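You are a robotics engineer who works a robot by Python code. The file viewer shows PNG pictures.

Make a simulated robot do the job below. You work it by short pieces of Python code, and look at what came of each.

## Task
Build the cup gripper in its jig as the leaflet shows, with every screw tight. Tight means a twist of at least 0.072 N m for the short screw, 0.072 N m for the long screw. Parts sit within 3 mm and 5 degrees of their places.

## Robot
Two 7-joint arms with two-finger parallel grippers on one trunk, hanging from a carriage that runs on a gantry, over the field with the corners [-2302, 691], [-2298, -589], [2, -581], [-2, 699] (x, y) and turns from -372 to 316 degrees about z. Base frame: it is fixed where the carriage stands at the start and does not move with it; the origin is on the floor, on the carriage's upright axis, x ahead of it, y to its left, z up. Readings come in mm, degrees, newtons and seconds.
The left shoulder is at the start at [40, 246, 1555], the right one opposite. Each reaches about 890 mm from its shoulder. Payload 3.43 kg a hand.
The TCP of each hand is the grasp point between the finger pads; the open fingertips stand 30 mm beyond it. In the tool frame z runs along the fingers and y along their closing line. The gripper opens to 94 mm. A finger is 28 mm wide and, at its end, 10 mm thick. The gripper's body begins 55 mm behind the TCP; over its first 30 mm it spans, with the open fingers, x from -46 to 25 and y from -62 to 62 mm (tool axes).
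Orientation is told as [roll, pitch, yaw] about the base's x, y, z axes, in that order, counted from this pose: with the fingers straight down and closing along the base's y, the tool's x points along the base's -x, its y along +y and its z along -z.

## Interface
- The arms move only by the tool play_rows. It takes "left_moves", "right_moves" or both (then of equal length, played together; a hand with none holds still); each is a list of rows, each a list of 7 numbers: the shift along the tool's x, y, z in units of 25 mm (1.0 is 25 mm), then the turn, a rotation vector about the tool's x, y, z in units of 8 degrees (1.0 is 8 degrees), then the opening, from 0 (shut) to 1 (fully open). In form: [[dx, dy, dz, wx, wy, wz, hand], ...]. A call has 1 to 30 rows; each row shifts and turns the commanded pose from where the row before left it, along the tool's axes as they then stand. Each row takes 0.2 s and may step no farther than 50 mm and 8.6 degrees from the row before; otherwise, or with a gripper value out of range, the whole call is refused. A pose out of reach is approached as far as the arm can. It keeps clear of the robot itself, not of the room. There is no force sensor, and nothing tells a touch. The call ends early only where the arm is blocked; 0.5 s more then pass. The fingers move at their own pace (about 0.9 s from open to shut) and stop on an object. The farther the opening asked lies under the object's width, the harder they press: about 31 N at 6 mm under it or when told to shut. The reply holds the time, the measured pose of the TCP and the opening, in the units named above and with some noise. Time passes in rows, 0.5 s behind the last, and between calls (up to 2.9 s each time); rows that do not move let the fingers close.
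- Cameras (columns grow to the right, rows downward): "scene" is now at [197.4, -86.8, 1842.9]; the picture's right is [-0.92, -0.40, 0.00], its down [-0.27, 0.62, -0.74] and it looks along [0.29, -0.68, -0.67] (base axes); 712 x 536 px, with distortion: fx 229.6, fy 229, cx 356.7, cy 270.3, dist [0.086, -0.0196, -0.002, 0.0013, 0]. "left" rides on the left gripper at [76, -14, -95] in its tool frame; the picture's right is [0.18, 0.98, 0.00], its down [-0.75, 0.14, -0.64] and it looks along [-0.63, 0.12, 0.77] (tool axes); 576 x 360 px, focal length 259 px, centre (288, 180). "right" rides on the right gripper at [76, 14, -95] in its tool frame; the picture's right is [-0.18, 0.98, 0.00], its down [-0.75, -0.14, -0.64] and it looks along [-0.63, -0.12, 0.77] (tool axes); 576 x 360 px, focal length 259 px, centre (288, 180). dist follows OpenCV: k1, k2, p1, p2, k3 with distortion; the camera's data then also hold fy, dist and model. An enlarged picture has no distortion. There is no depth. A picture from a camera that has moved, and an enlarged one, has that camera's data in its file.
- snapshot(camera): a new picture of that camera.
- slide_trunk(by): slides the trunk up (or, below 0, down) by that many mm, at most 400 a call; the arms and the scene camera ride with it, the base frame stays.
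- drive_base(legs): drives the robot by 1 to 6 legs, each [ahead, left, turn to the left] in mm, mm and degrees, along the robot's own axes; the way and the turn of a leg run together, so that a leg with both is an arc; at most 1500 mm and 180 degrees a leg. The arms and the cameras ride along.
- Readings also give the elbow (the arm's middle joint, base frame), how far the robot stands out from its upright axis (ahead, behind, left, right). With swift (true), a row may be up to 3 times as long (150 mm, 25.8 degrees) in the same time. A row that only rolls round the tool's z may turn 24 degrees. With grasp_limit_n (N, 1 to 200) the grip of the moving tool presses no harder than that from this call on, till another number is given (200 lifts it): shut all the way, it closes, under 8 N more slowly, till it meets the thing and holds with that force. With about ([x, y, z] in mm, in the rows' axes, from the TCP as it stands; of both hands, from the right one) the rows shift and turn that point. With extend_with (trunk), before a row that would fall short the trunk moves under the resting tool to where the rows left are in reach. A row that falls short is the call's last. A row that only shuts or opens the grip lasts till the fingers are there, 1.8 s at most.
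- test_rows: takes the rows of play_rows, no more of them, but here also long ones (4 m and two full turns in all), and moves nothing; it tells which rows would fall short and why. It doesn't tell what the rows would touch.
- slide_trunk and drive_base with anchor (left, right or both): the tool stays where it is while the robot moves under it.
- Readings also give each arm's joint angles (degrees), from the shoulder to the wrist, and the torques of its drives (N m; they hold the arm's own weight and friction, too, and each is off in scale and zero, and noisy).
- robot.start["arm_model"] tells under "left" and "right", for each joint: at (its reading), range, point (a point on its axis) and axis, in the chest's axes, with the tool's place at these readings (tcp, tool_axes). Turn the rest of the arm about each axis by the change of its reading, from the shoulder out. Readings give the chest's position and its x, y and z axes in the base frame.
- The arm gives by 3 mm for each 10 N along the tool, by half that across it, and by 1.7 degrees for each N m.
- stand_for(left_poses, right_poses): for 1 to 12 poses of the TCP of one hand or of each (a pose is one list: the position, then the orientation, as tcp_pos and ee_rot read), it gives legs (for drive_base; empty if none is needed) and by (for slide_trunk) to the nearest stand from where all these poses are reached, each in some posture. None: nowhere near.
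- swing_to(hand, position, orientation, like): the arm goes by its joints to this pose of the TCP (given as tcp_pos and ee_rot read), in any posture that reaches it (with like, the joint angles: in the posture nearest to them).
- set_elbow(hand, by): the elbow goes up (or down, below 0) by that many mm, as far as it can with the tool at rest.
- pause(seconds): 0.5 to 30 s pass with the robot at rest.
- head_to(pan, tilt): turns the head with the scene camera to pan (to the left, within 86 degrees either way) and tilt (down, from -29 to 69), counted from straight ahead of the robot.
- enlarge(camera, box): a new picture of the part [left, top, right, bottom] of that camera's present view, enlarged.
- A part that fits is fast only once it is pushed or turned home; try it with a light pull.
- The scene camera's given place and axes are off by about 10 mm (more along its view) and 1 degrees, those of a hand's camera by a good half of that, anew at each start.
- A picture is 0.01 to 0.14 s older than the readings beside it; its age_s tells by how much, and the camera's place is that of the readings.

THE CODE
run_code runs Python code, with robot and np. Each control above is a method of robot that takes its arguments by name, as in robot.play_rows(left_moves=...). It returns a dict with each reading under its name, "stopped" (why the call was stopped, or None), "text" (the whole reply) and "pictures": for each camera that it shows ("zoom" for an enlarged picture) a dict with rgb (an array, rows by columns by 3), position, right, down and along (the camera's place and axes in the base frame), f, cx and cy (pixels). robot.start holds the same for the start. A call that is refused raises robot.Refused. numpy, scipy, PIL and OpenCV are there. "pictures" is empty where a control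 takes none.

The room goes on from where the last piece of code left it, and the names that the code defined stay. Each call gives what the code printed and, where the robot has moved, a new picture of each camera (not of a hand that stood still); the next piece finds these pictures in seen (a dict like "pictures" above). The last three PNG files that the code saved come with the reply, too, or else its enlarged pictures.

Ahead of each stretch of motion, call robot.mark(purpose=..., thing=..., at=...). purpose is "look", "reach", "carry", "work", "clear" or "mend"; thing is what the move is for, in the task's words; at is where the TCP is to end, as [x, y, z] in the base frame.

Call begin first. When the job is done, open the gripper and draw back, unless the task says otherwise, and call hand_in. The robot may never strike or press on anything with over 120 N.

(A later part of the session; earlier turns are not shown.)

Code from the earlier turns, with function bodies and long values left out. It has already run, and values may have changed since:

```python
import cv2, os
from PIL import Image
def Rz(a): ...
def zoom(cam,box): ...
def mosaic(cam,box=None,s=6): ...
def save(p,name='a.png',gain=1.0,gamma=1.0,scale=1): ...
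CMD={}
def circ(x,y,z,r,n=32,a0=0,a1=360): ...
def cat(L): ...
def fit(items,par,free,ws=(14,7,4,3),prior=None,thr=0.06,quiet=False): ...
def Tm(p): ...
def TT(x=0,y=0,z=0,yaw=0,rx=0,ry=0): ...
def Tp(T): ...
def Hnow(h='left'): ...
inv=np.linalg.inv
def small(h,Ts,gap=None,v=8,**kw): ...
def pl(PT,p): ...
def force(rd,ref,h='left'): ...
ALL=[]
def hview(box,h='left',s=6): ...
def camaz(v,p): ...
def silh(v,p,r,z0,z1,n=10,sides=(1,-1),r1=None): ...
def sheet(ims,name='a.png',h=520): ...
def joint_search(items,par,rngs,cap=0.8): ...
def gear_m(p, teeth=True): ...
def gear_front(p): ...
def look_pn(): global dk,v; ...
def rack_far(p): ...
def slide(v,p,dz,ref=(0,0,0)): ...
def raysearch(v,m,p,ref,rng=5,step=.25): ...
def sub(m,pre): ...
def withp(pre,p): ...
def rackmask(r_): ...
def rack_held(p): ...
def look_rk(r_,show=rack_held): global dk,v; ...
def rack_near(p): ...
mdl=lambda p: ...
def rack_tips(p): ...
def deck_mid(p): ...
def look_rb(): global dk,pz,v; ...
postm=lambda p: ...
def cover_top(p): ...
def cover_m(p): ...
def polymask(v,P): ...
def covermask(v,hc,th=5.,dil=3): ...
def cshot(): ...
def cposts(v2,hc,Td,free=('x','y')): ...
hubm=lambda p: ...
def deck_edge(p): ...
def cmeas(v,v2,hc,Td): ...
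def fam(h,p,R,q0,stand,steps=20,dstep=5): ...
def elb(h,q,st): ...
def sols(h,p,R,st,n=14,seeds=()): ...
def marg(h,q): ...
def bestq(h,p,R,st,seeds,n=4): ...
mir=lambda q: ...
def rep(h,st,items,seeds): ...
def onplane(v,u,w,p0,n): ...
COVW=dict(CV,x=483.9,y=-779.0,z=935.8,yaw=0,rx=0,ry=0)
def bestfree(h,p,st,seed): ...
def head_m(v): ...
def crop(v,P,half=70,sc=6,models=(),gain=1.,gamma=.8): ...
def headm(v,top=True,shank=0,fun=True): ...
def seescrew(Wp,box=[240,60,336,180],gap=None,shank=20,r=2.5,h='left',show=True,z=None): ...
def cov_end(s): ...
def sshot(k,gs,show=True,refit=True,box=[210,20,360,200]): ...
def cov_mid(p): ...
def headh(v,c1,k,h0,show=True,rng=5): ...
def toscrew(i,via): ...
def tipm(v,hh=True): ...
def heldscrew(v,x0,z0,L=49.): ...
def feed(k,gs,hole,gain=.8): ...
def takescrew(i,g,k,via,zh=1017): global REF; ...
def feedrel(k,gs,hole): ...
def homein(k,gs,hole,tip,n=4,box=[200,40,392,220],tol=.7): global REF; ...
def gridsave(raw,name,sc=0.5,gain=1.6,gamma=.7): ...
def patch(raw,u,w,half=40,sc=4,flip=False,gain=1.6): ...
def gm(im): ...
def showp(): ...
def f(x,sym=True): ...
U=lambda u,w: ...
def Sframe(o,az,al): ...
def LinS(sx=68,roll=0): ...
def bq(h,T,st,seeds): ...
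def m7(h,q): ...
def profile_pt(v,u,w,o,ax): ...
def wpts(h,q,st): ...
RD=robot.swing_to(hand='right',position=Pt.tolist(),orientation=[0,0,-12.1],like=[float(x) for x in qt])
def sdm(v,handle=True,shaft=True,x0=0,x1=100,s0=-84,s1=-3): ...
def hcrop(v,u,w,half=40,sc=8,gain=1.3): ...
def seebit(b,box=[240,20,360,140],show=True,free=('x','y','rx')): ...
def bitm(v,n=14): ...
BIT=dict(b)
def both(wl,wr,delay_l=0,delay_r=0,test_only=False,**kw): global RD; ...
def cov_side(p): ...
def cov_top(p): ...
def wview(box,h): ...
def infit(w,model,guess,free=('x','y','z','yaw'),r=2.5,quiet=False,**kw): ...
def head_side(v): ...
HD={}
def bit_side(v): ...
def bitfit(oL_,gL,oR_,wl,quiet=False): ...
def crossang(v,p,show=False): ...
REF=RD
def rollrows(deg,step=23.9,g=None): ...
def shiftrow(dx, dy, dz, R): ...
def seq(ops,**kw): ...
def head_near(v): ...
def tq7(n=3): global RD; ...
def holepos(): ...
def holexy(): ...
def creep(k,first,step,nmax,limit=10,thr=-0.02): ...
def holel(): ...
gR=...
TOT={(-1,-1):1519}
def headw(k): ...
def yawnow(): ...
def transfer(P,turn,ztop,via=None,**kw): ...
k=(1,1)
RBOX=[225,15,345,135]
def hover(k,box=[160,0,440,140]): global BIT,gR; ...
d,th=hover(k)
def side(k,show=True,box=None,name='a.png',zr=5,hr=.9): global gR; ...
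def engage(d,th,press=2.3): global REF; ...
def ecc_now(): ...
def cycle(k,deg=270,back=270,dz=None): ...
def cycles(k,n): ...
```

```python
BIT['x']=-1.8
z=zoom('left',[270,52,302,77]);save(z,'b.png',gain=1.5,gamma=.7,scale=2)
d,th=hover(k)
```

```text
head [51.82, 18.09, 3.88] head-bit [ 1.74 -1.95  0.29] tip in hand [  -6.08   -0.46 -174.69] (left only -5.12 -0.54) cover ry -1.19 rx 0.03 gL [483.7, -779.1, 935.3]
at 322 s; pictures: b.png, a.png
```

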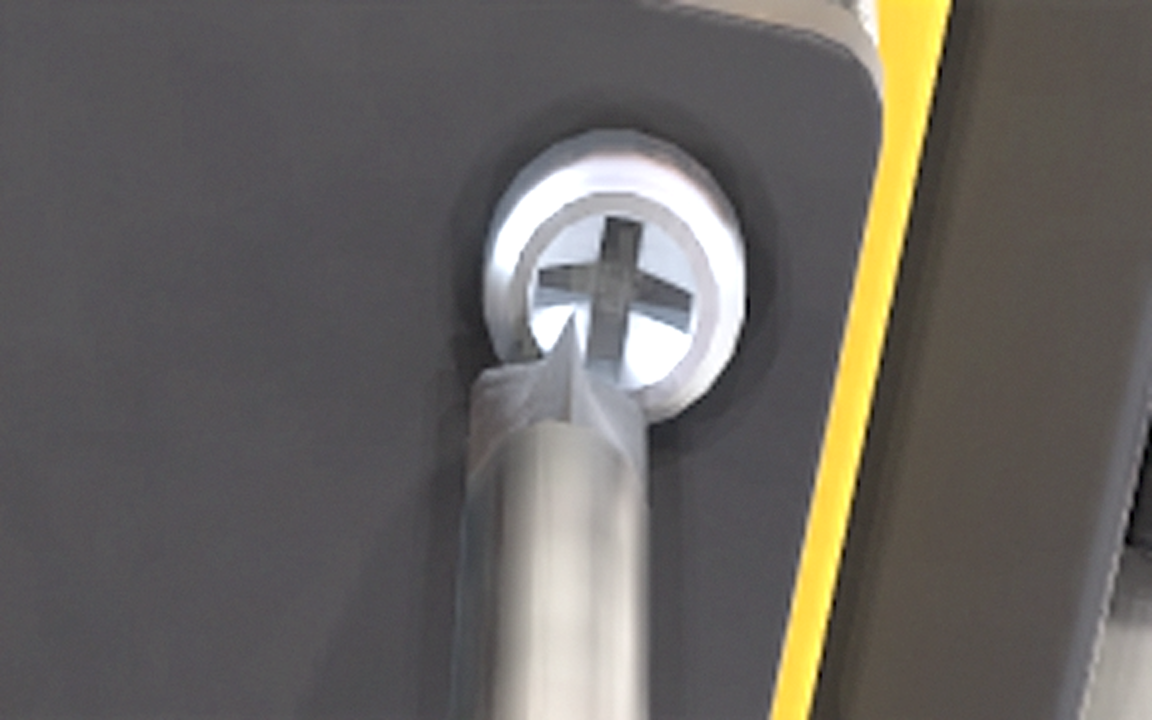

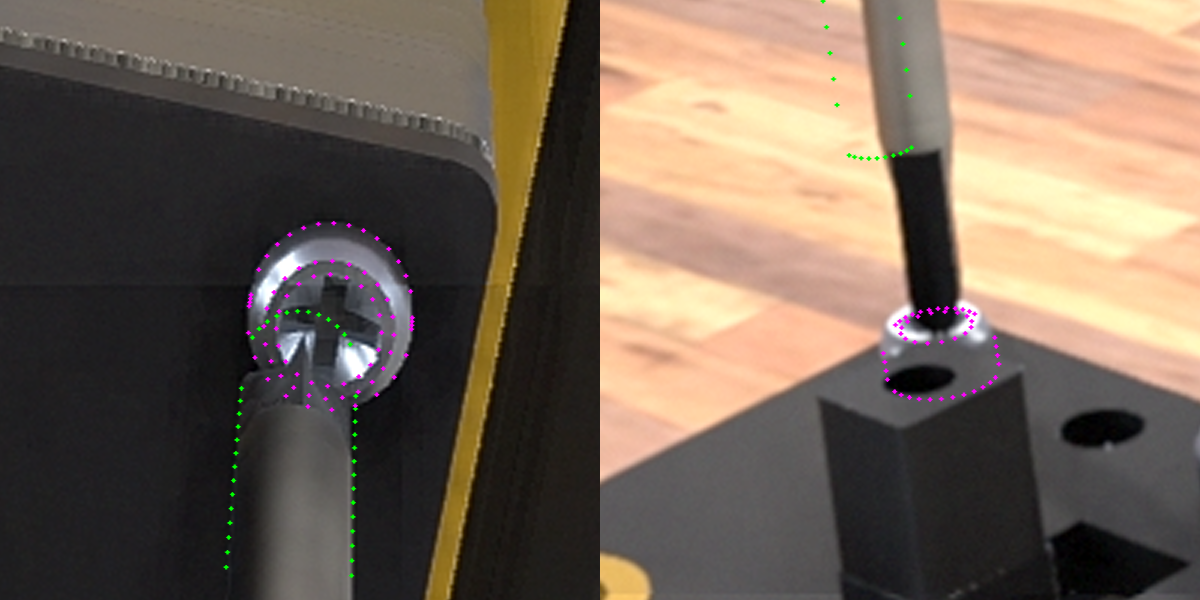

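```python
def collar(raw):
    im=raw['rgb'].astype(np.float32);u0=int(raw['cx']+(283-288)*6);w0=int(raw['cy']+(98-180)*6)
    if w0-50<0 or w0+50>im.shape[0] or u0-60<0 or u0+60>im.shape[1]: return None
    sub=cv2.GaussianBlur(im[w0-50:w0+50,u0-25:u0+25],(0,0),1);gr=((sub[...,1]-np.maximum(sub[...,0],sub[...,2]))/(sub.sum(2)+30)).mean(1)
    hi=np.median(gr[-25:]);lo=np.median(gr[:15]);t=lo+.35*(hi-lo);i=len(gr)-20
    while i>0 and gr[i]>t:i-=1
    return round(float(i+(t-gr[i])/(gr[i+1]-gr[i])-50),2)
for raw in ALL:
    if raw['h']=='left' and raw['rd']['time_s']>246: print(raw['rd']['time_s'],collar(raw))
```

```text
246.3 0.41
247.3 1.88
248.3 1.86
248.3 1.81
250.6 2.42
250.6 2.42
259.0 1.33
311.6 -1.05
314.2 -6.98
314.2 -7.04
315.3 None
321.5 -7.07
at 322 s; pictures: none, as the robot has not moved
```

```python
def ecc_now():
    raw=mosaic('left',[235,70,331,130]);c=collar(raw);return -1.8+(c+7.0)*.32
def hover(k,box=[160,0,440,140]):
    global gR,BIT
    wl=wview(box,'left');oL_,gL=infit(wl,cov_top,dict(COVW,ry=gR['ry']),free=('x','y','z','yaw','rx','ry'),r=4,prior=dict(rx=.2,ry=.2),quiet=True)
    wr=wview(RBOX,'right');oR_,gR=infit(wr,cov_side,dict(gR,x=482.6,y=-779,z=935),free=('x','y','z','yaw','rx','ry'),prior=dict(rx=.3,ry=.5,yaw=.3),quiet=True)
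    its=[(oR_,head_side(oR_)),(oL_,headm(oL_))];p=joint_search(its,HD[k],dict(z=(1.2,.2),x=(.5,.25),y=(.5,.25)));HD[k]=fit(its,p,['x','y','z'],ws=(3,2),quiet=True)
    BIT['x']=-1.8+(collar(wl['hv']['raw'])+7.0)*.32
    T=inv(Tm(gL))@wl['Th']@TT(BIT['x'],0,BIT['z']);pb=Tp(T);pb.update(yaw=0,rx=0,ry=0);p0=dict(pb)
    its=[(oL_,bitm(oL_)),(oR_,bit_side(oR_))];pb=joint_search(its,pb,dict(x=(.6,.3),y=(.6,.3),z=(2,.4)));pb=fit(its,pb,['x','y','z','rx','ry'],ws=(3,2),prior=dict(rx=.5,ry=.5,x=2,y=2),quiet=True)
    th=(inv(wl['Th'])@Tm(gL)@Tm(pb))[:3,3]
    d=np.array([HD[k][a]-pb[a] for a in 'xyz']);print('   head',[round(HD[k][a],2) for a in 'xyz'],'head-bit',d.round(2),'tip in hand',th.round(2),'(collar %.2f)'%BIT['x'],'cover ry %.2f rx %.2f'%(gR['ry'],gR['rx']))
    im1=crop(oL_,[pb['x'],pb['y'],pb['z']+3],100,3,[bitm(oL_)(pb),headm(oL_)(HD[k])],gain=1.3);im2=crop(oR_,[pb['x'],pb['y'],pb['z']+3],100,3,[bit_side(oR_)(pb),head_side(oR_)(HD[k])],gain=1.6)[::-1,::-1]
    sheet([im1,im2],'b.png',h=600);return d,th
HD[k]['z']=4.8
robot.mark(purpose='mend',thing='long screw',at=[535.5,-762,1110])
seq([('s',0,0,4.5),('s',0,-1,4.5)])
d,th=hover(k)
```

```text
t 322.4 left tcp [532.9, -763.5, 1118.7] [-0.1, 0.3, -90.3] gap 31.5 q [100.7, 10.8, -113.4, 73.2, -72.7, 16.2, 90.0] chestz 1407.4 stopped None
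   head [51.8, 18.09, 3.92] head-bit [ 0.1  -0.57 -3.78] tip in hand [  -1.63    0.06 -173.76] (collar -1.82) cover ry -1.21 rx 0.08
at 322 s; pictures: scene, left, b.png
```

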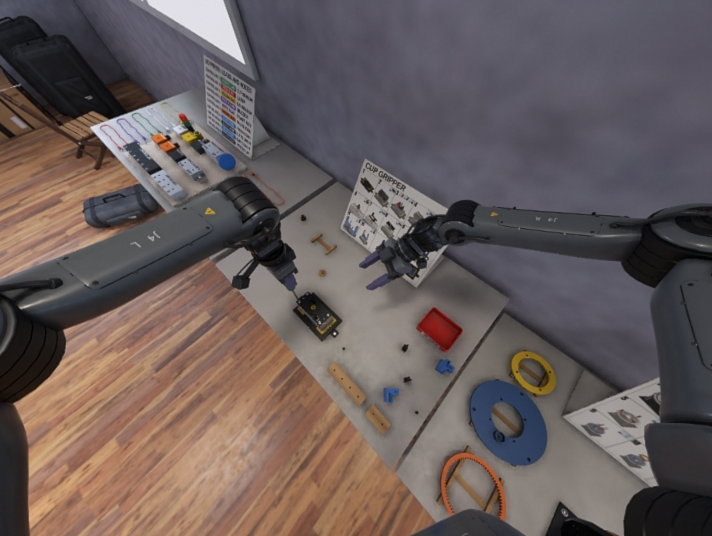

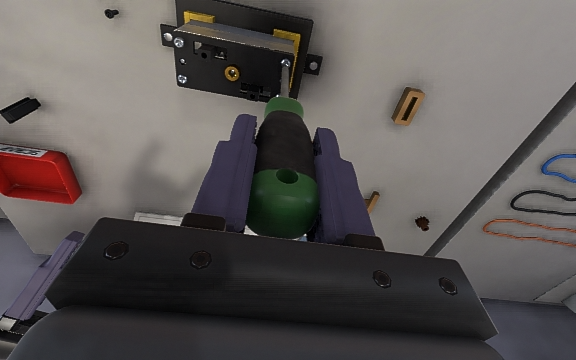

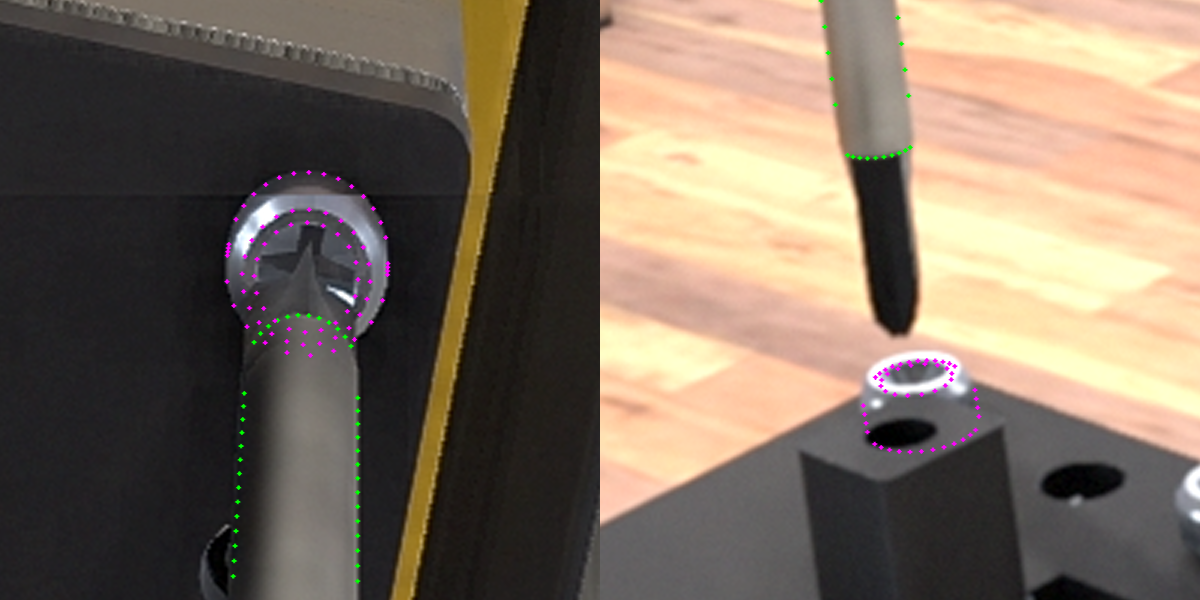

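```python
def cycle(k,deg=270,back=270,dz=None):
    dz=deg/360*.8 if dz is None else dz
    ex=ecc_now();BIT['x']=ex;assert abs(ex)<3;Rend=Rz(back-deg)@Hnow()[:3,:3];e=-0.6*(Rend@[ex,0,0]) if abs(ex)>.9 else np.zeros(3)
    ok=seq([('r',deg),('s',0,0,4),('s',0,0,4),('r',-back),('s',e[0],e[1],-3),('s',0,0,-3.2),('s',-e[0],-e[1],-1.8-dz)])
    if not ok: return False,None
    TOT[k]=TOT.get(k,0)+deg
    h,q,im=side(k,show=False);print('   total',TOT[k],'ecc %.2f'%ex,'F',force(RD,REF).round(1));return q['z']-h['z']<-2.3,im
HD[k]['z']=4.7;d[2]+=.7
robot.mark(purpose='work',thing='long screw',at=[535.5,-762,1109])
if engage(d,th): cycles(k,3)
```

```text
t 323.1 left tcp [534.8, -762.8, 1113.0] [-0.1, 0.3, -90.3] gap 31.5 q [100.0, 10.7, -113.6, 72.9, -72.3, 15.7, 89.9] chestz 1407.5 stopped None
   head z 4.83  bit z 1.74 (rel. head -3.09) side 0.55 | j7 89.9 tq7 0.14 | cover ry -1.22
   F [-0.39  0.07  5.35]
t 329.3 left tcp [535.1, -763.0, 1110.8] [0.0, 0.3, -90.2] gap 31.5 q [100.8, 10.6, -114.2, 73.3, -71.9, 16.5, 90.4] chestz 1402.7 stopped None
   head z 4.81  bit z 1.57 (rel. head -3.24) side 0.58 | j7 90.4 tq7 0.19 | cover ry -0.93
   total 540 ecc -1.95 F [-1.3  0.1  7.1]
t 335.7 left tcp [534.3, -763.1, 1110.2] [0.2, 0.1, -90.2] gap 31.5 q [100.8, 10.9, -114.5, 73.9, -71.4, 16.2, 90.8] chestz 1404.8 stopped None
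   head z 4.77  bit z 1.43 (rel. head -3.34) side 0.28 | j7 90.8 tq7 0.12 | cover ry -0.61
   total 810 ecc -1.95 F [-0.   0.3  5.5]
t 341.6 left tcp [533.9, -764.9, 1109.6] [0.1, 0.6, -90.3] gap 31.5 q [100.9, 10.1, -115.1, 73.0, -71.3, 17.0, 90.5] chestz 1405.3 stopped None
   head z 5.37  bit z 1.34 (rel. head -4.03) side 0.38 | j7 90.5 tq7 0.11 | cover ry -0.24
   total 1080 ecc -1.89 F [-1.5  2.1  6.2]
at 342 s; pictures: scene, left, a.png
```

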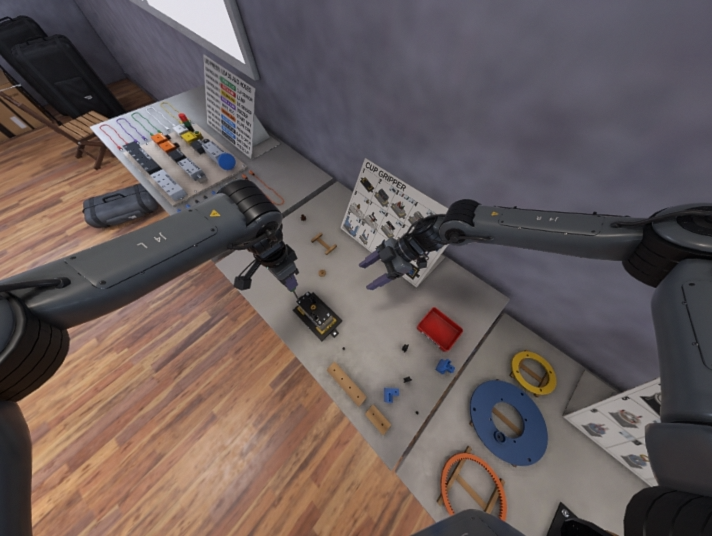

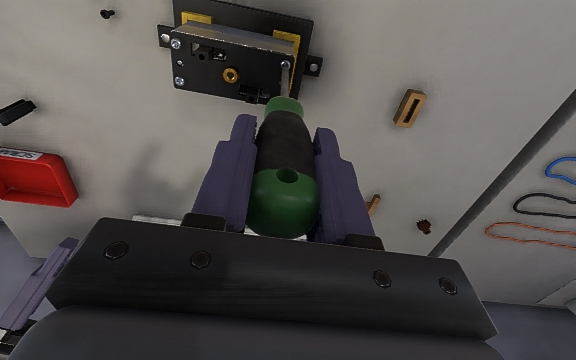

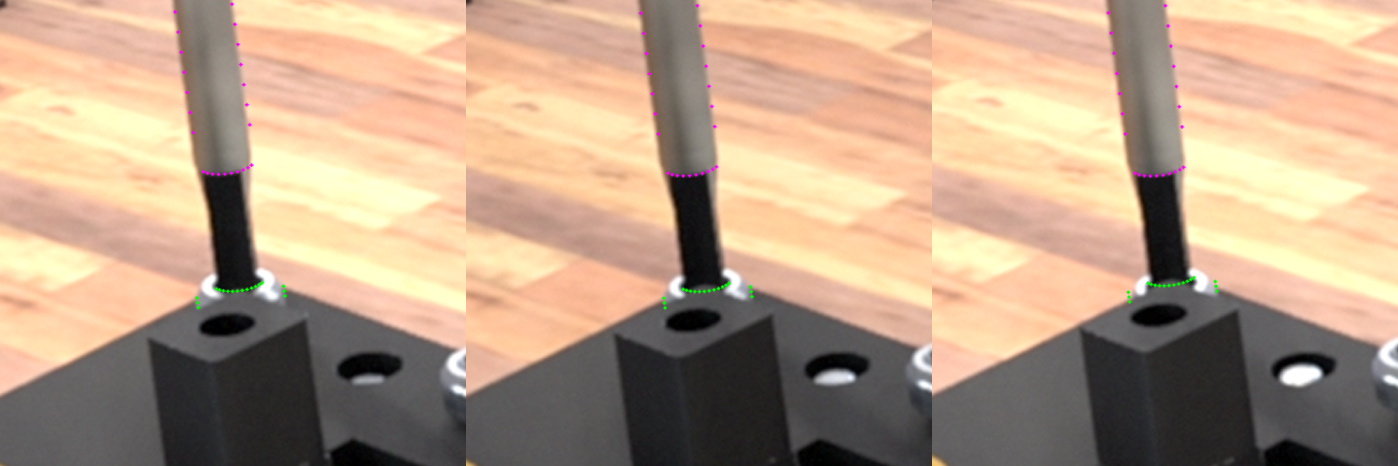

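```python
def finish(k,steps,thr=-0.10):
    L=[]
    for a in steps:
        if not seq([('r',a)]): break
        TOT[k]+=a;t=RD['left_joint torques'][6];L.append((TOT[k],round(0.128-t,2)))
        if t<thr: break
    h,q,im=side(k);print('   torque over baseline',L,'F',force(RD,REF).round(1));return L
HD[k]['z']=4.5
ok,im=cycle(k)
if ok: L=finish(k,[70,24,24,24,24])
```

```text
t 347.7 left tcp [535.2, -764.4, 1109.9] [-0.2, 0.3, -90.1] gap 31.5 q [101.1, 10.2, -116.1, 73.5, -70.1, 17.3, 91.3] chestz 1406.7 stopped None
   head z 3.64  bit z 1.21 (rel. head -2.44) side 0.18 | j7 91.3 tq7 0.12 | cover ry 0.00
   total 1350 ecc -1.87 F [-0.7  0.7  8.6]
t 348.7 left tcp [533.7, -764.7, 1111.0] [-0.6, 0.2, -159.9] gap 31.5 q [106.9, 7.5, -126.3, 76.3, -61.0, 24.2, 27.4] chestz 1406.2 stopped None
t 349.5 left tcp [535.5, -762.1, 1110.1] [-0.6, -0.3, 176.3] gap 31.5 q [108.2, 7.0, -128.1, 76.9, -59.1, 25.6, 4.7] chestz 1404.7 stopped None
t 350.3 left tcp [533.4, -762.1, 1108.6] [-0.5, -0.3, 152.3] gap 31.5 q [108.4, 7.2, -128.2, 77.6, -58.9, 25.2, -19.0] chestz 1403.6 stopped None
t 351.2 left tcp [535.8, -762.5, 1111.2] [-0.7, -0.7, 128.2] gap 31.5 q [108.4, 6.7, -128.2, 76.8, -59.4, 25.7, -43.4] chestz 1402.4 stopped None
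t 352.0 left tcp [535.4, -762.1, 1109.7] [-0.2, -0.8, 104.5] gap 31.5 q [107.9, 6.8, -128.2, 76.7, -59.2, 25.4, -67.4] chestz 1405.1 stopped None
   head z 3.43  bit z 1.14 (rel. head -2.29) side -0.18 | j7 -67.4 tq7 0.04 | cover ry 0.27
   torque over baseline [(1420, 0.07), (1444, 0.07), (1468, 0.08), (1492, 0.09), (1516, 0.09)] F [-2.3  3.6  5.1]
at 352 s; pictures: scene, left, a.png
```

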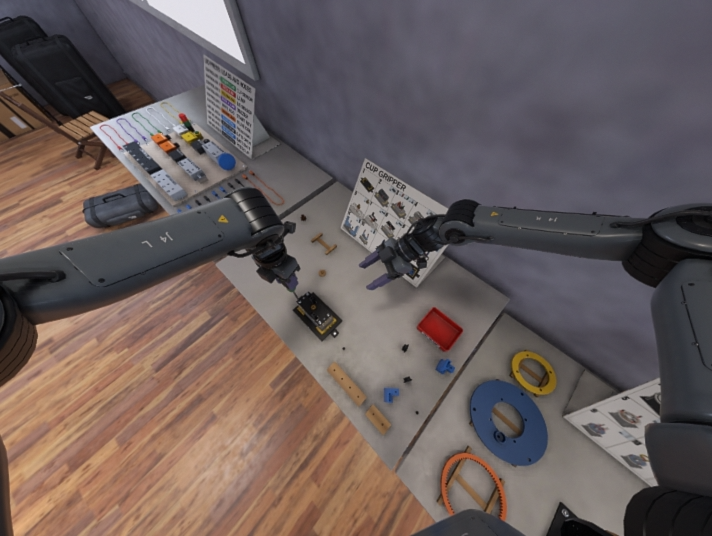

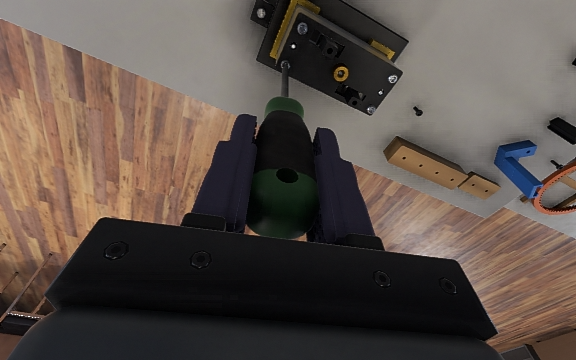

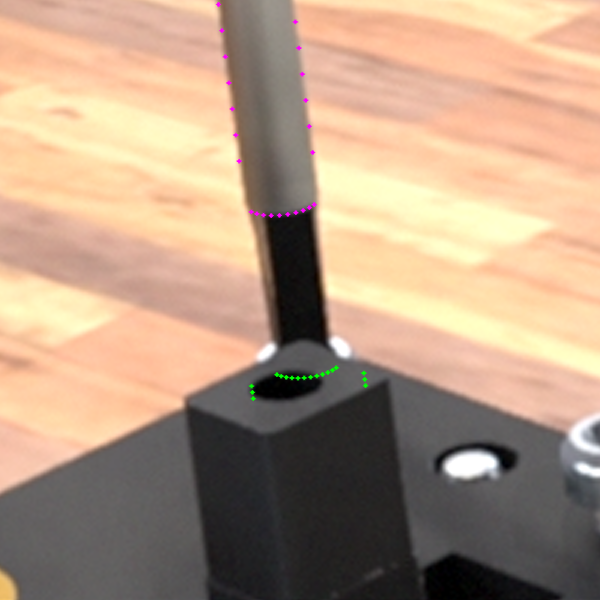

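```python
HD[k]['z']=4.2
L=finish(k,[15,15,15,15,15],thr=-0.12)
```

```text
t 352.5 left tcp [535.3, -761.9, 1109.7] [-0.1, -0.8, 89.6] gap 31.5 q [108.2, 7.0, -128.0, 77.0, -59.4, 25.3, -82.2] chestz 1402.7 stopped None
t 353.1 left tcp [535.9, -761.8, 1109.7] [0.1, -0.8, 74.5] gap 31.5 q [107.9, 7.1, -127.8, 76.8, -59.6, 25.1, -97.5] chestz 1404.2 stopped None
   head z 3.72  bit z 1.31 (rel. head -2.41) side -0.07 | j7 -97.5 tq7 -0.13 | cover ry 0.25
   torque over baseline [(1531, 0.21), (1546, 0.26)] F [-2.3  2.9  8.5]
at 353 s; pictures: scene, left, a.png
```

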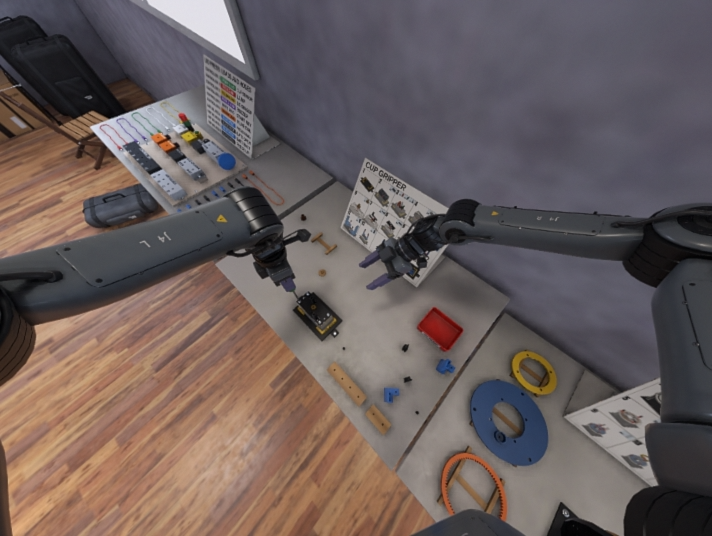

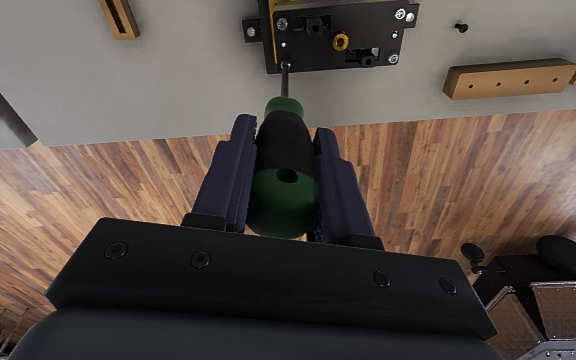

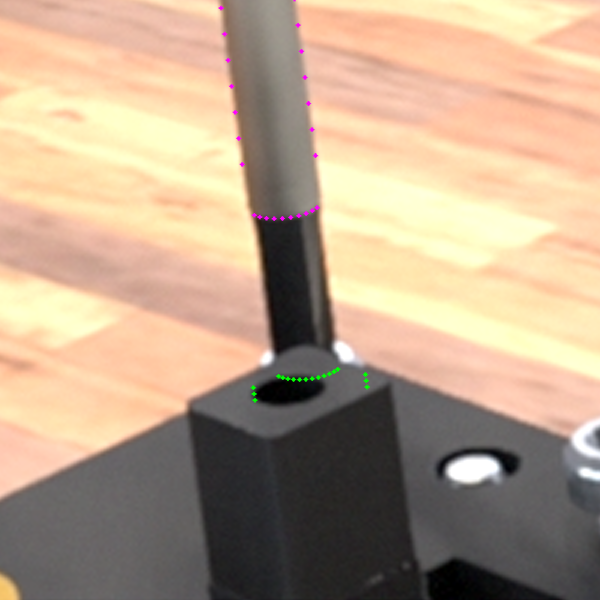

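```python
import inspect
k=(1,-1);P=headw(k)+[0,0,173.4+9]
robot.mark(purpose='reach',thing='third long screw, with the screwdriver',at=[float(x) for x in P])
print(transfer(P,(-90-yawnow())%360,1134))
d,th=hover(k)
```

```text
12 every row is in reach
t 355.7 left tcp [532.8, -798.1, 1124.9] [-0.1, 0.3, -90.1] gap 31.5 q [100.4, 4.3, -114.1, 64.9, -73.3, 19.3, 88.6] chestz 1407.7 stopped None
True
   head [51.56, -18.01, 7.3] head-bit [ 1.32 -3.48 -7.97] tip in hand [  -1.42    0.69 -174.08] (collar -2.28) cover ry -0.01 rx -0.01
at 356 s; pictures: scene, left, b.png
```

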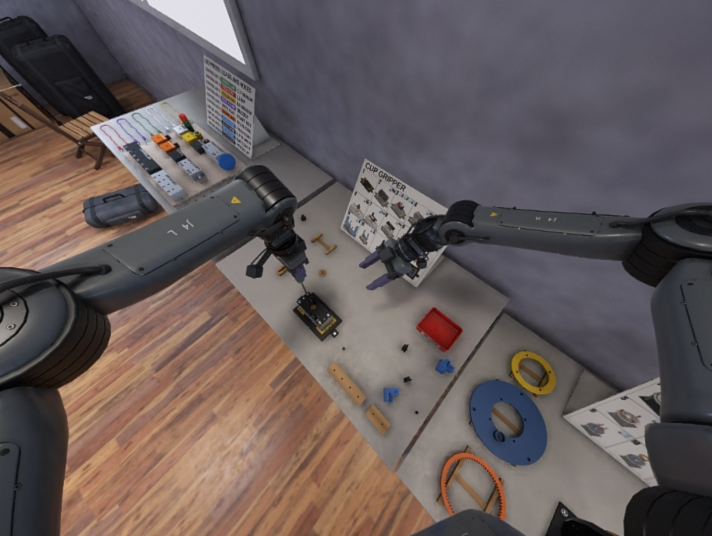

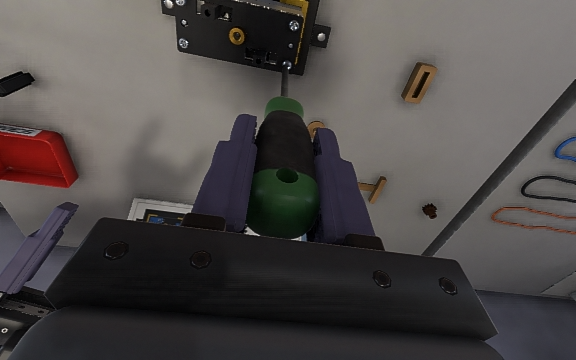

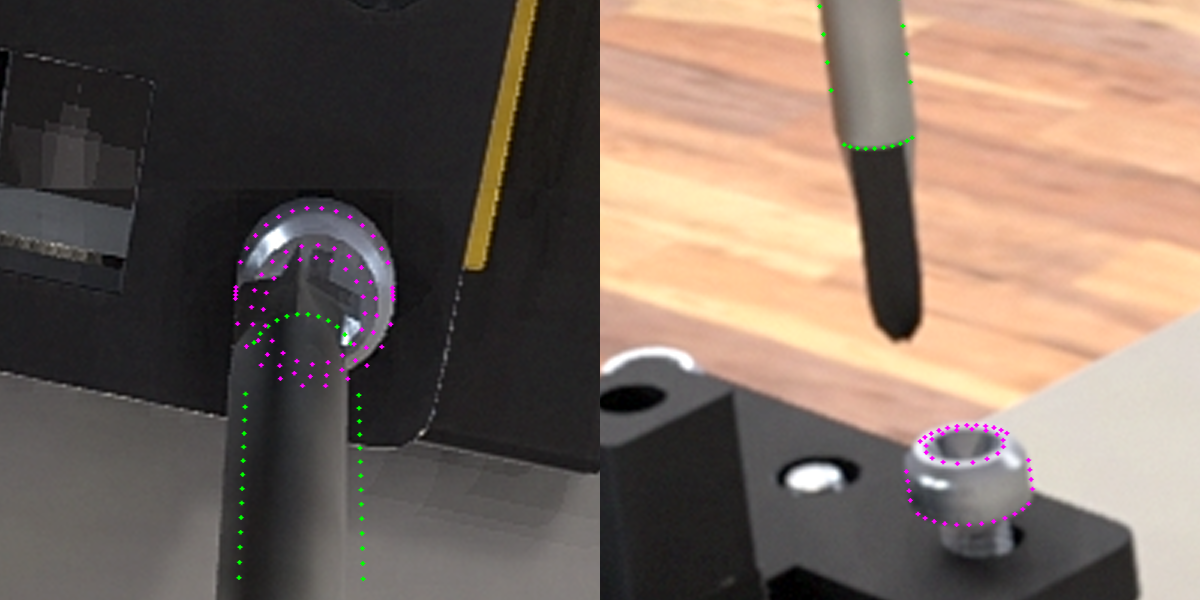

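```python
src=inspect.getsource(hover).replace("dict(x=(.6,.3),y=(.6,.3),z=(2,.4))","dict(x=(1.5,.3),y=(1.5,.3),z=(2,.4))")
exec(src);HOVER_SRC=src
d,th=hover(k)
```

```text
head [51.55, -17.5, 7.11] head-bit [ 1.56 -3.76 -8.28] tip in hand [  -2.26    0.34 -173.62] (collar -2.26) cover ry -0.00 rx -0.07
at 356 s; pictures: b.png
```

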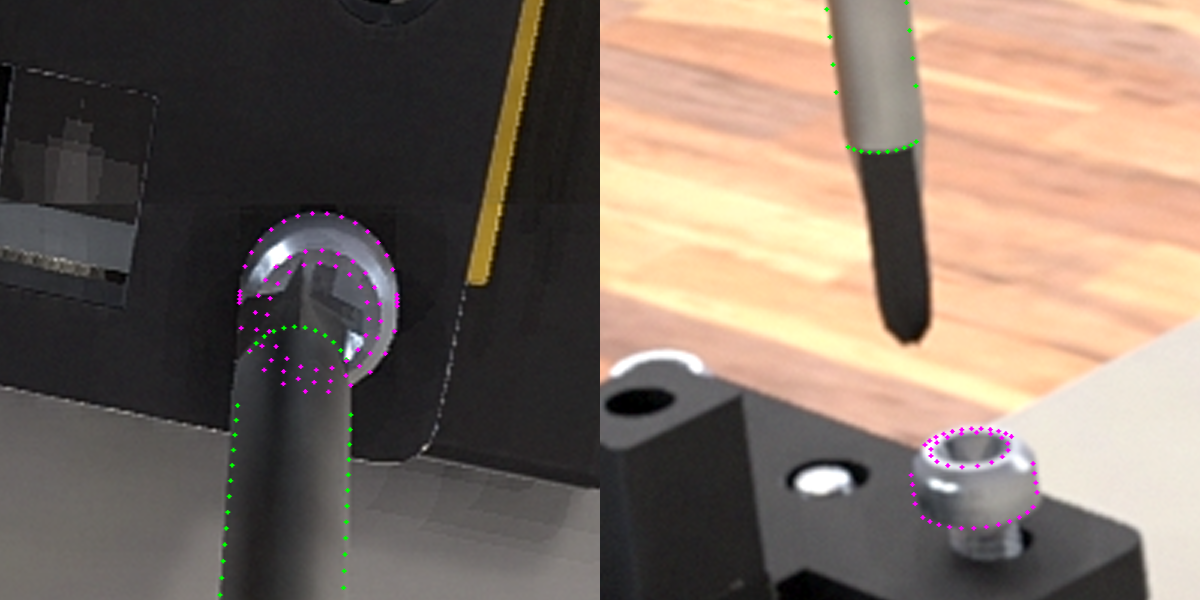

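```python
HD[k].update(x=51.5,y=-17.9)
robot.mark(purpose='reach',thing='third long screw, with the screwdriver',at=[535,-801,1112])
small('left',TT(.9*1.5,-.9*3.6,-5.0)@Hnow(),v=5)
d,th=hover(k)
```

```text
t 356.5 left tcp [534.2, -802.1, 1119.7] [0.0, 0.2, -90.3] gap 31.5 q [99.8, 3.4, -114.6, 63.3, -73.0, 19.5, 87.9] chestz 1407.7 stopped None
   head [51.56, -17.51, 7.1] head-bit [ 0.44  1.88 -4.04] tip in hand [  -0.73   -0.05 -173.4 ] (collar -2.29) cover ry -0.01 rx -0.08
at 357 s; pictures: scene, left, b.png
```

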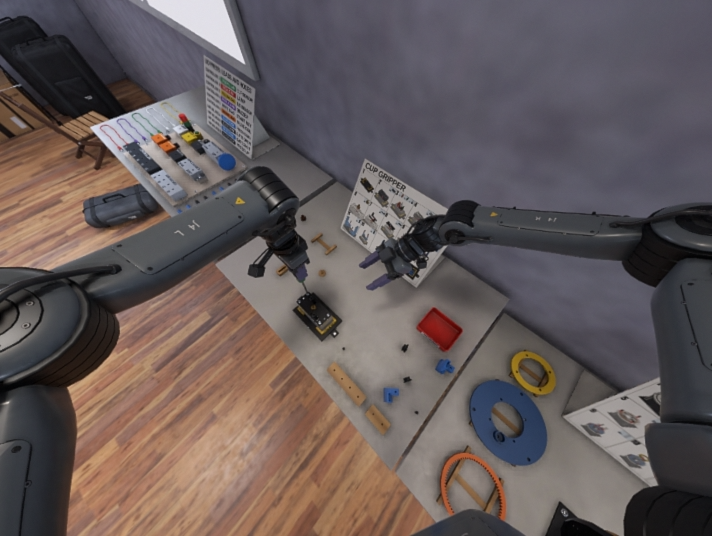

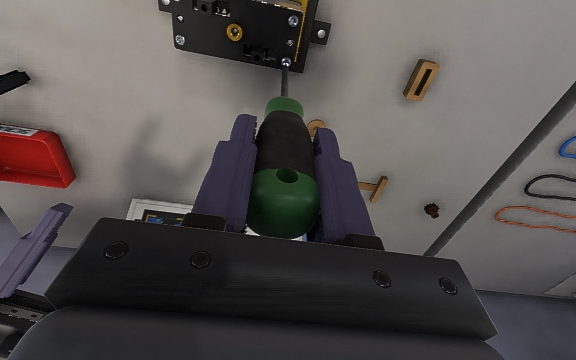

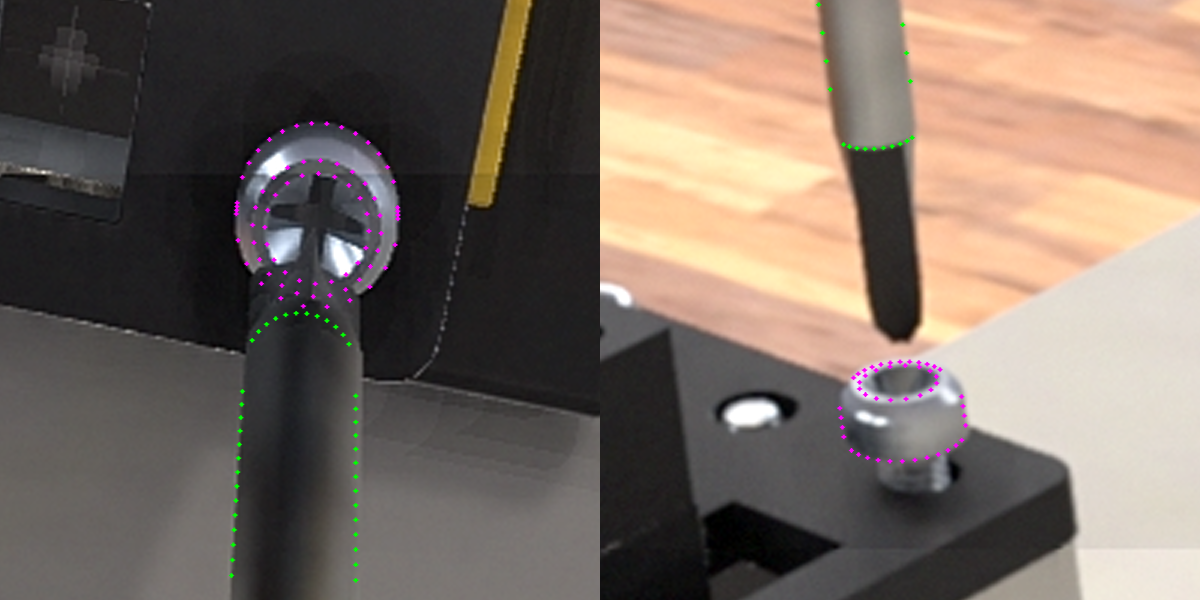

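```python
HD[k].update(x=51.5,y=-17.9)
robot.mark(purpose='work',thing='third long screw',at=[535,-799,1110])
print(engage(np.array([0.4,0.6,-4.04]),np.array([-2.0,0.1,-173.4])))
```

```text
t 357.4 left tcp [536.2, -799.0, 1112.5] [-0.3, 0.0, -90.2] gap 31.5 q [99.1, 3.8, -114.6, 63.4, -72.5, 19.0, 87.8] chestz 1407.9 stopped None
   head z 7.27  bit z 4.55 (rel. head -2.71) side 0.34 | j7 87.8 tq7 0.23 | cover ry -0.03
   F [-1.07  0.23 11.27]
True
at 357 s; pictures: scene, left, a.png
```

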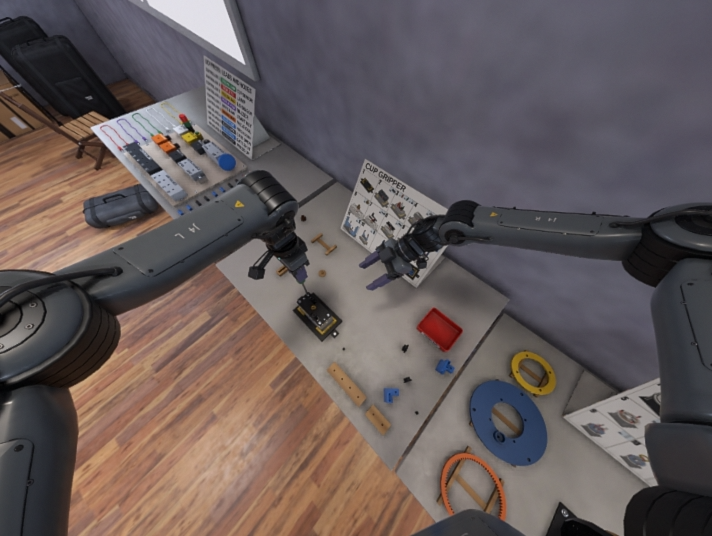

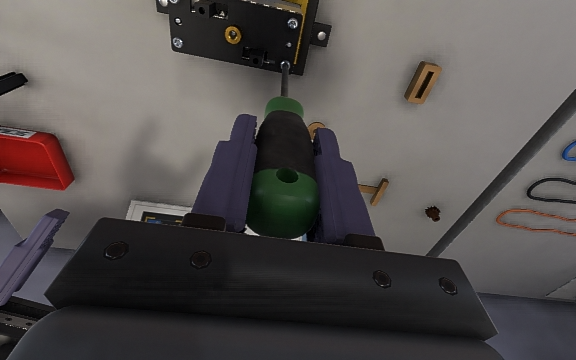

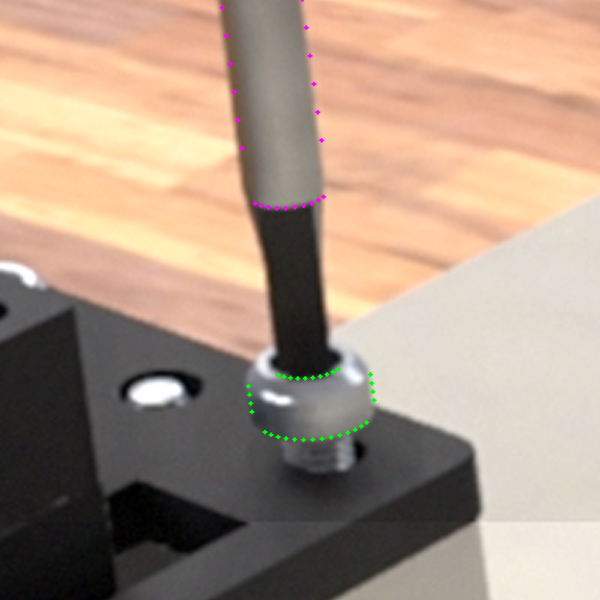

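```python
robot.mark(purpose='work',thing='third long screw',at=[536,-799,1108])
print(cycles(k,5))
```

```text
t 363.5 left tcp [536.5, -798.7, 1112.0] [-0.3, 0.0, -90.0] gap 31.5 q [99.5, 3.9, -115.5, 63.8, -71.5, 19.6, 88.5] chestz 1407.8 stopped None
   head z 6.71  bit z 3.75 (rel. head -2.96) side 1.42 | j7 88.5 tq7 0.22 | cover ry -0.06
   total 270 ecc -2.31 F [-2.1 -0.5  5.1]
t 369.6 left tcp [536.2, -799.4, 1112.7] [-0.5, 0.2, -90.1] gap 31.5 q [99.7, 3.5, -115.1, 63.0, -72.4, 20.0, 87.8] chestz 1403.0 stopped None
   head z 6.25  bit z 3.28 (rel. head -2.97) side 0.44 | j7 87.8 tq7 0.12 | cover ry -0.09
   total 540 ecc -2.35 F [-1.6  0.9  7.5]
t 375.7 left tcp [536.4, -799.9, 1110.9] [-0.5, 0.4, -90.0] gap 31.5 q [99.4, 3.1, -115.5, 62.5, -72.2, 20.1, 87.9] chestz 1404.6 stopped None
   head z 5.49  bit z 2.65 (rel. head -2.85) side 0.64 | j7 87.9 tq7 0.25 | cover ry -0.08
   total 810 ecc -2.41 F [-2.4  0.7  7.6]
t 381.7 left tcp [535.0, -799.3, 1110.3] [-0.4, 0.2, -90.0] gap 31.5 q [100.1, 3.3, -116.7, 63.7, -70.9, 20.8, 89.1] chestz 1404.4 stopped None
   head z 4.93  bit z 2.11 (rel. head -2.82) side 0.38 | j7 89.1 tq7 0.19 | cover ry -0.09
   total 1080 ecc -2.42 F [-2.3  0.  12.1]
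t 387.9 left tcp [537.3, -800.5, 1109.8] [-0.1, 0.4, -90.1] gap 31.5 q [98.7, 3.2, -114.7, 62.3, -72.7, 19.0, 87.7] chestz 1408.2 stopped None
   head z 4.31  bit z 1.49 (rel. head -2.82) side 0.51 | j7 87.7 tq7 0.23 | cover ry -0.06
   total 1350 ecc -2.41 F [-1.5  1.6 10.3]
True
at 388 s; pictures: scene, a.png
```

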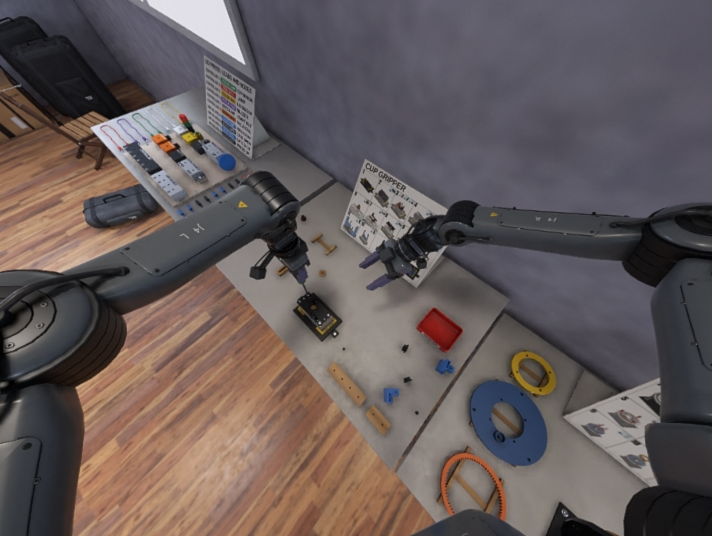

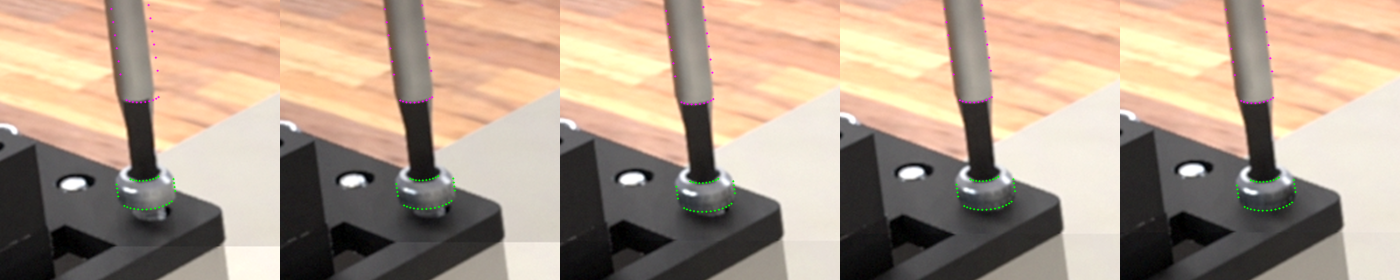

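```python
robot.mark(purpose='work',thing='third long screw',at=[537,-800,1109])
L=finish(k,[70,24,24,24,15,15,15],thr=-0.06)
```

```text
t 388.8 left tcp [535.2, -800.0, 1109.6] [-0.6, -0.3, -159.8] gap 31.5 q [105.9, 0.7, -128.2, 67.3, -60.3, 29.3, 26.5] chestz 1403.4 stopped None
t 389.6 left tcp [535.1, -799.7, 1109.6] [-0.4, -0.6, 176.3] gap 31.5 q [106.0, 0.7, -128.3, 67.5, -60.3, 29.4, 2.8] chestz 1404.0 stopped None
t 390.3 left tcp [536.1, -797.5, 1111.1] [-0.1, -0.9, 152.4] gap 31.5 q [105.7, 0.6, -128.6, 67.0, -60.0, 29.7, -21.4] chestz 1406.5 stopped None
t 391.2 left tcp [536.1, -797.8, 1111.1] [0.0, -1.0, 128.4] gap 31.5 q [106.1, 0.4, -128.5, 66.9, -60.5, 30.0, -45.5] chestz 1402.7 stopped None
t 391.8 left tcp [536.1, -797.9, 1111.1] [0.2, -1.0, 113.2] gap 31.5 q [106.1, 0.4, -128.6, 67.0, -60.5, 29.9, -60.6] chestz 1402.6 stopped None
t 392.4 left tcp [535.8, -797.6, 1111.1] [0.3, -0.8, 98.5] gap 31.5 q [105.8, 0.5, -128.3, 67.1, -60.5, 29.2, -75.3] chestz 1404.7 stopped None
t 392.9 left tcp [536.3, -797.3, 1111.1] [0.4, -0.6, 83.8] gap 31.5 q [105.5, 0.7, -128.1, 67.0, -60.6, 28.9, -90.3] chestz 1405.6 stopped None
   head z 4.12  bit z 1.26 (rel. head -2.86) side 0.23 | j7 -90.3 tq7 -0.03 | cover ry -0.08
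   torque over baseline [(1420, 0.01), (1444, 0.02), (1468, 0.08), (1492, 0.1), (1507, 0.07), (1522, 0.16), (1537, 0.16)] F [-3.9  2.3 10.1]
at 393 s; pictures: scene, left, a.png
```

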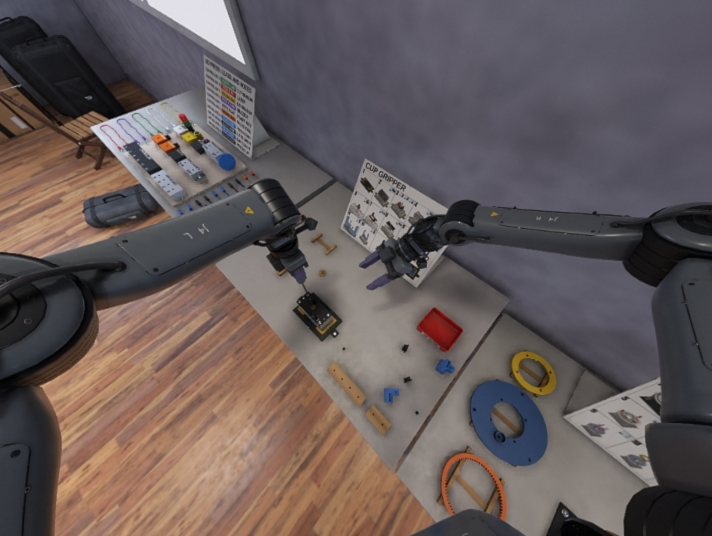

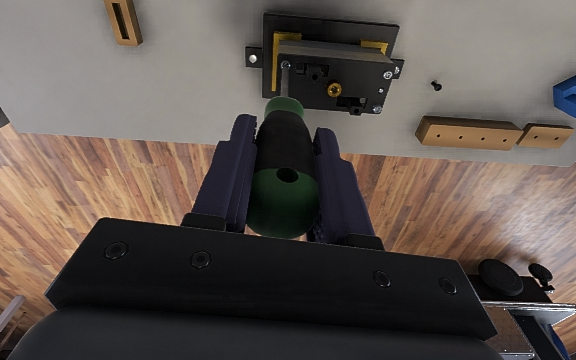

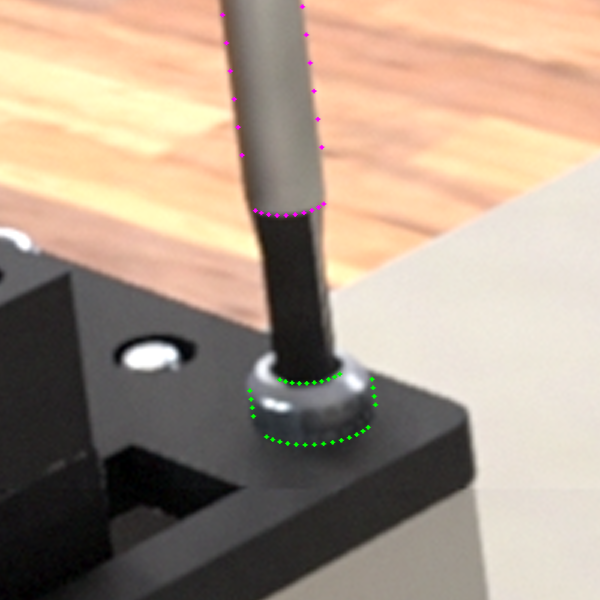

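```python
CROSS={(1,-1):yawnow(),(-1,-1):89.,(1,1):74.5}
k=(-1,1);P=headw(k)+[0,0,173.4+9]+np.array([0,-2.3,0])
robot.mark(purpose='reach',thing='fourth long screw, with the screwdriver',at=[float(x) for x in P])
print(transfer(P,(-90-yawnow())%360,1143))
d,th=hover(k)
```

```text
13 every row is in reach
t 395.8 left tcp [429.6, -762.4, 1123.4] [0.2, 0.3, -90.1] gap 31.5 q [104.5, 11.2, -111.9, 94.5, -70.3, 12.7, 110.3] chestz 1403.6 stopped None
True
   head [-52.57, 18.64, 7.1] head-bit [ 0.72 -0.6  -7.21] tip in hand [  -1.22   -0.17 -173.77] (collar -1.84) cover ry -0.08 rx 0.03
at 396 s; pictures: scene, left, b.png
```

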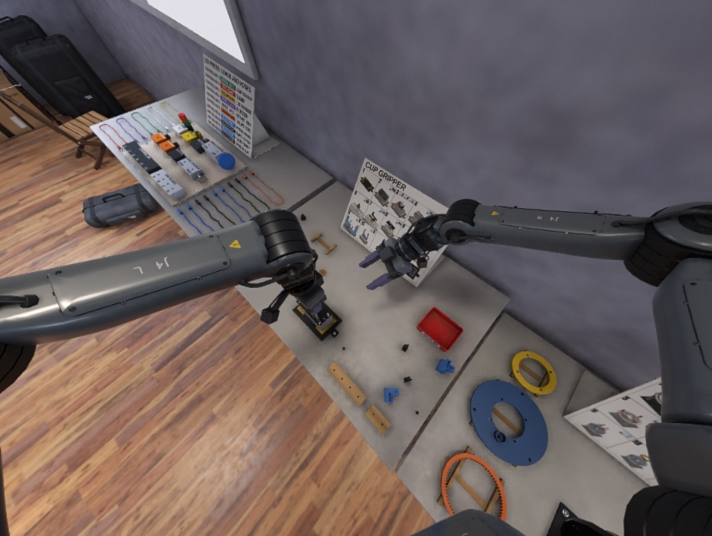

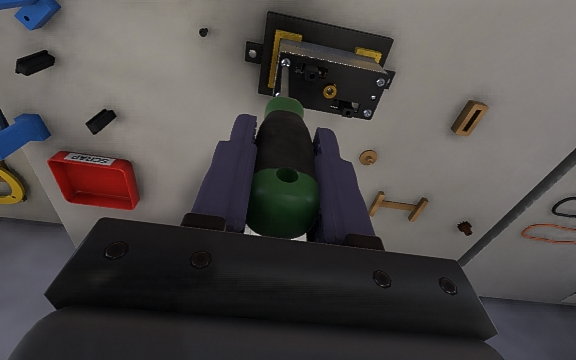

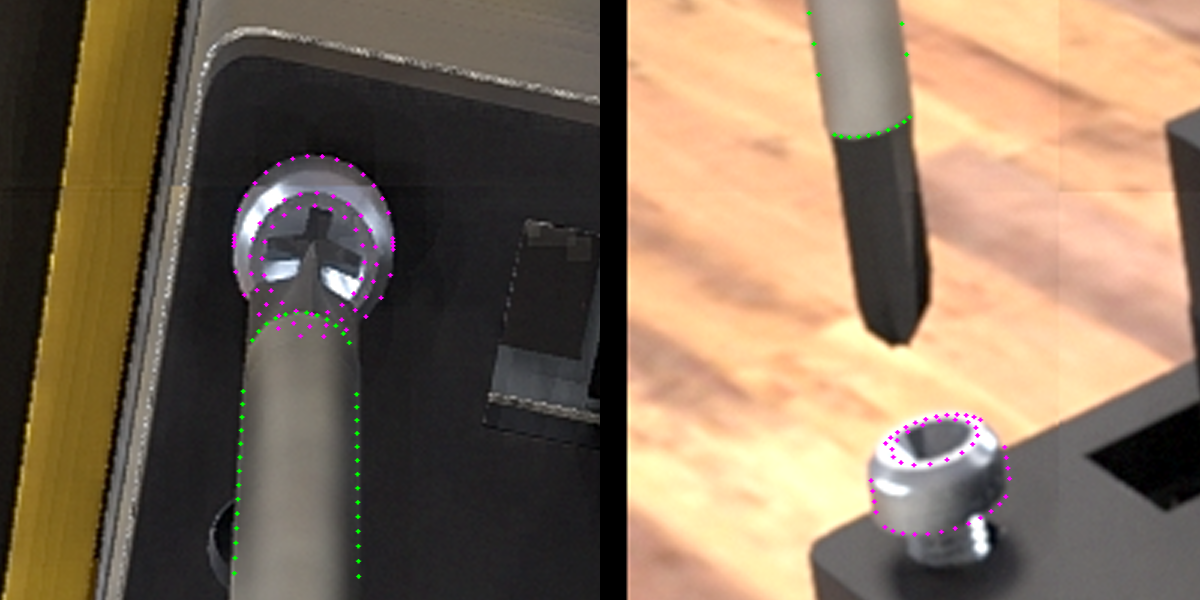

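```python
HD[k].update(x=-52.5,y=18.1)
robot.mark(purpose='work',thing='fourth long screw',at=[430,-764,1111])
print(engage(np.array([0.6,-0.9,-7.21]),np.array([-1.7,0.,-173.4]),press=2.0))
```

```text
t 396.9 left tcp [431.4, -764.0, 1113.0] [-0.1, 0.4, -90.3] gap 31.5 q [103.4, 10.9, -112.4, 93.7, -69.8, 12.1, 109.7] chestz 1403.7 stopped None
   head z 7.32  bit z 4.56 (rel. head -2.76) side -0.27 | j7 109.7 tq7 0.15 | cover ry -0.09
   F [-0.53  0.41  4.78]
True
at 397 s; pictures: scene, left, a.png
```

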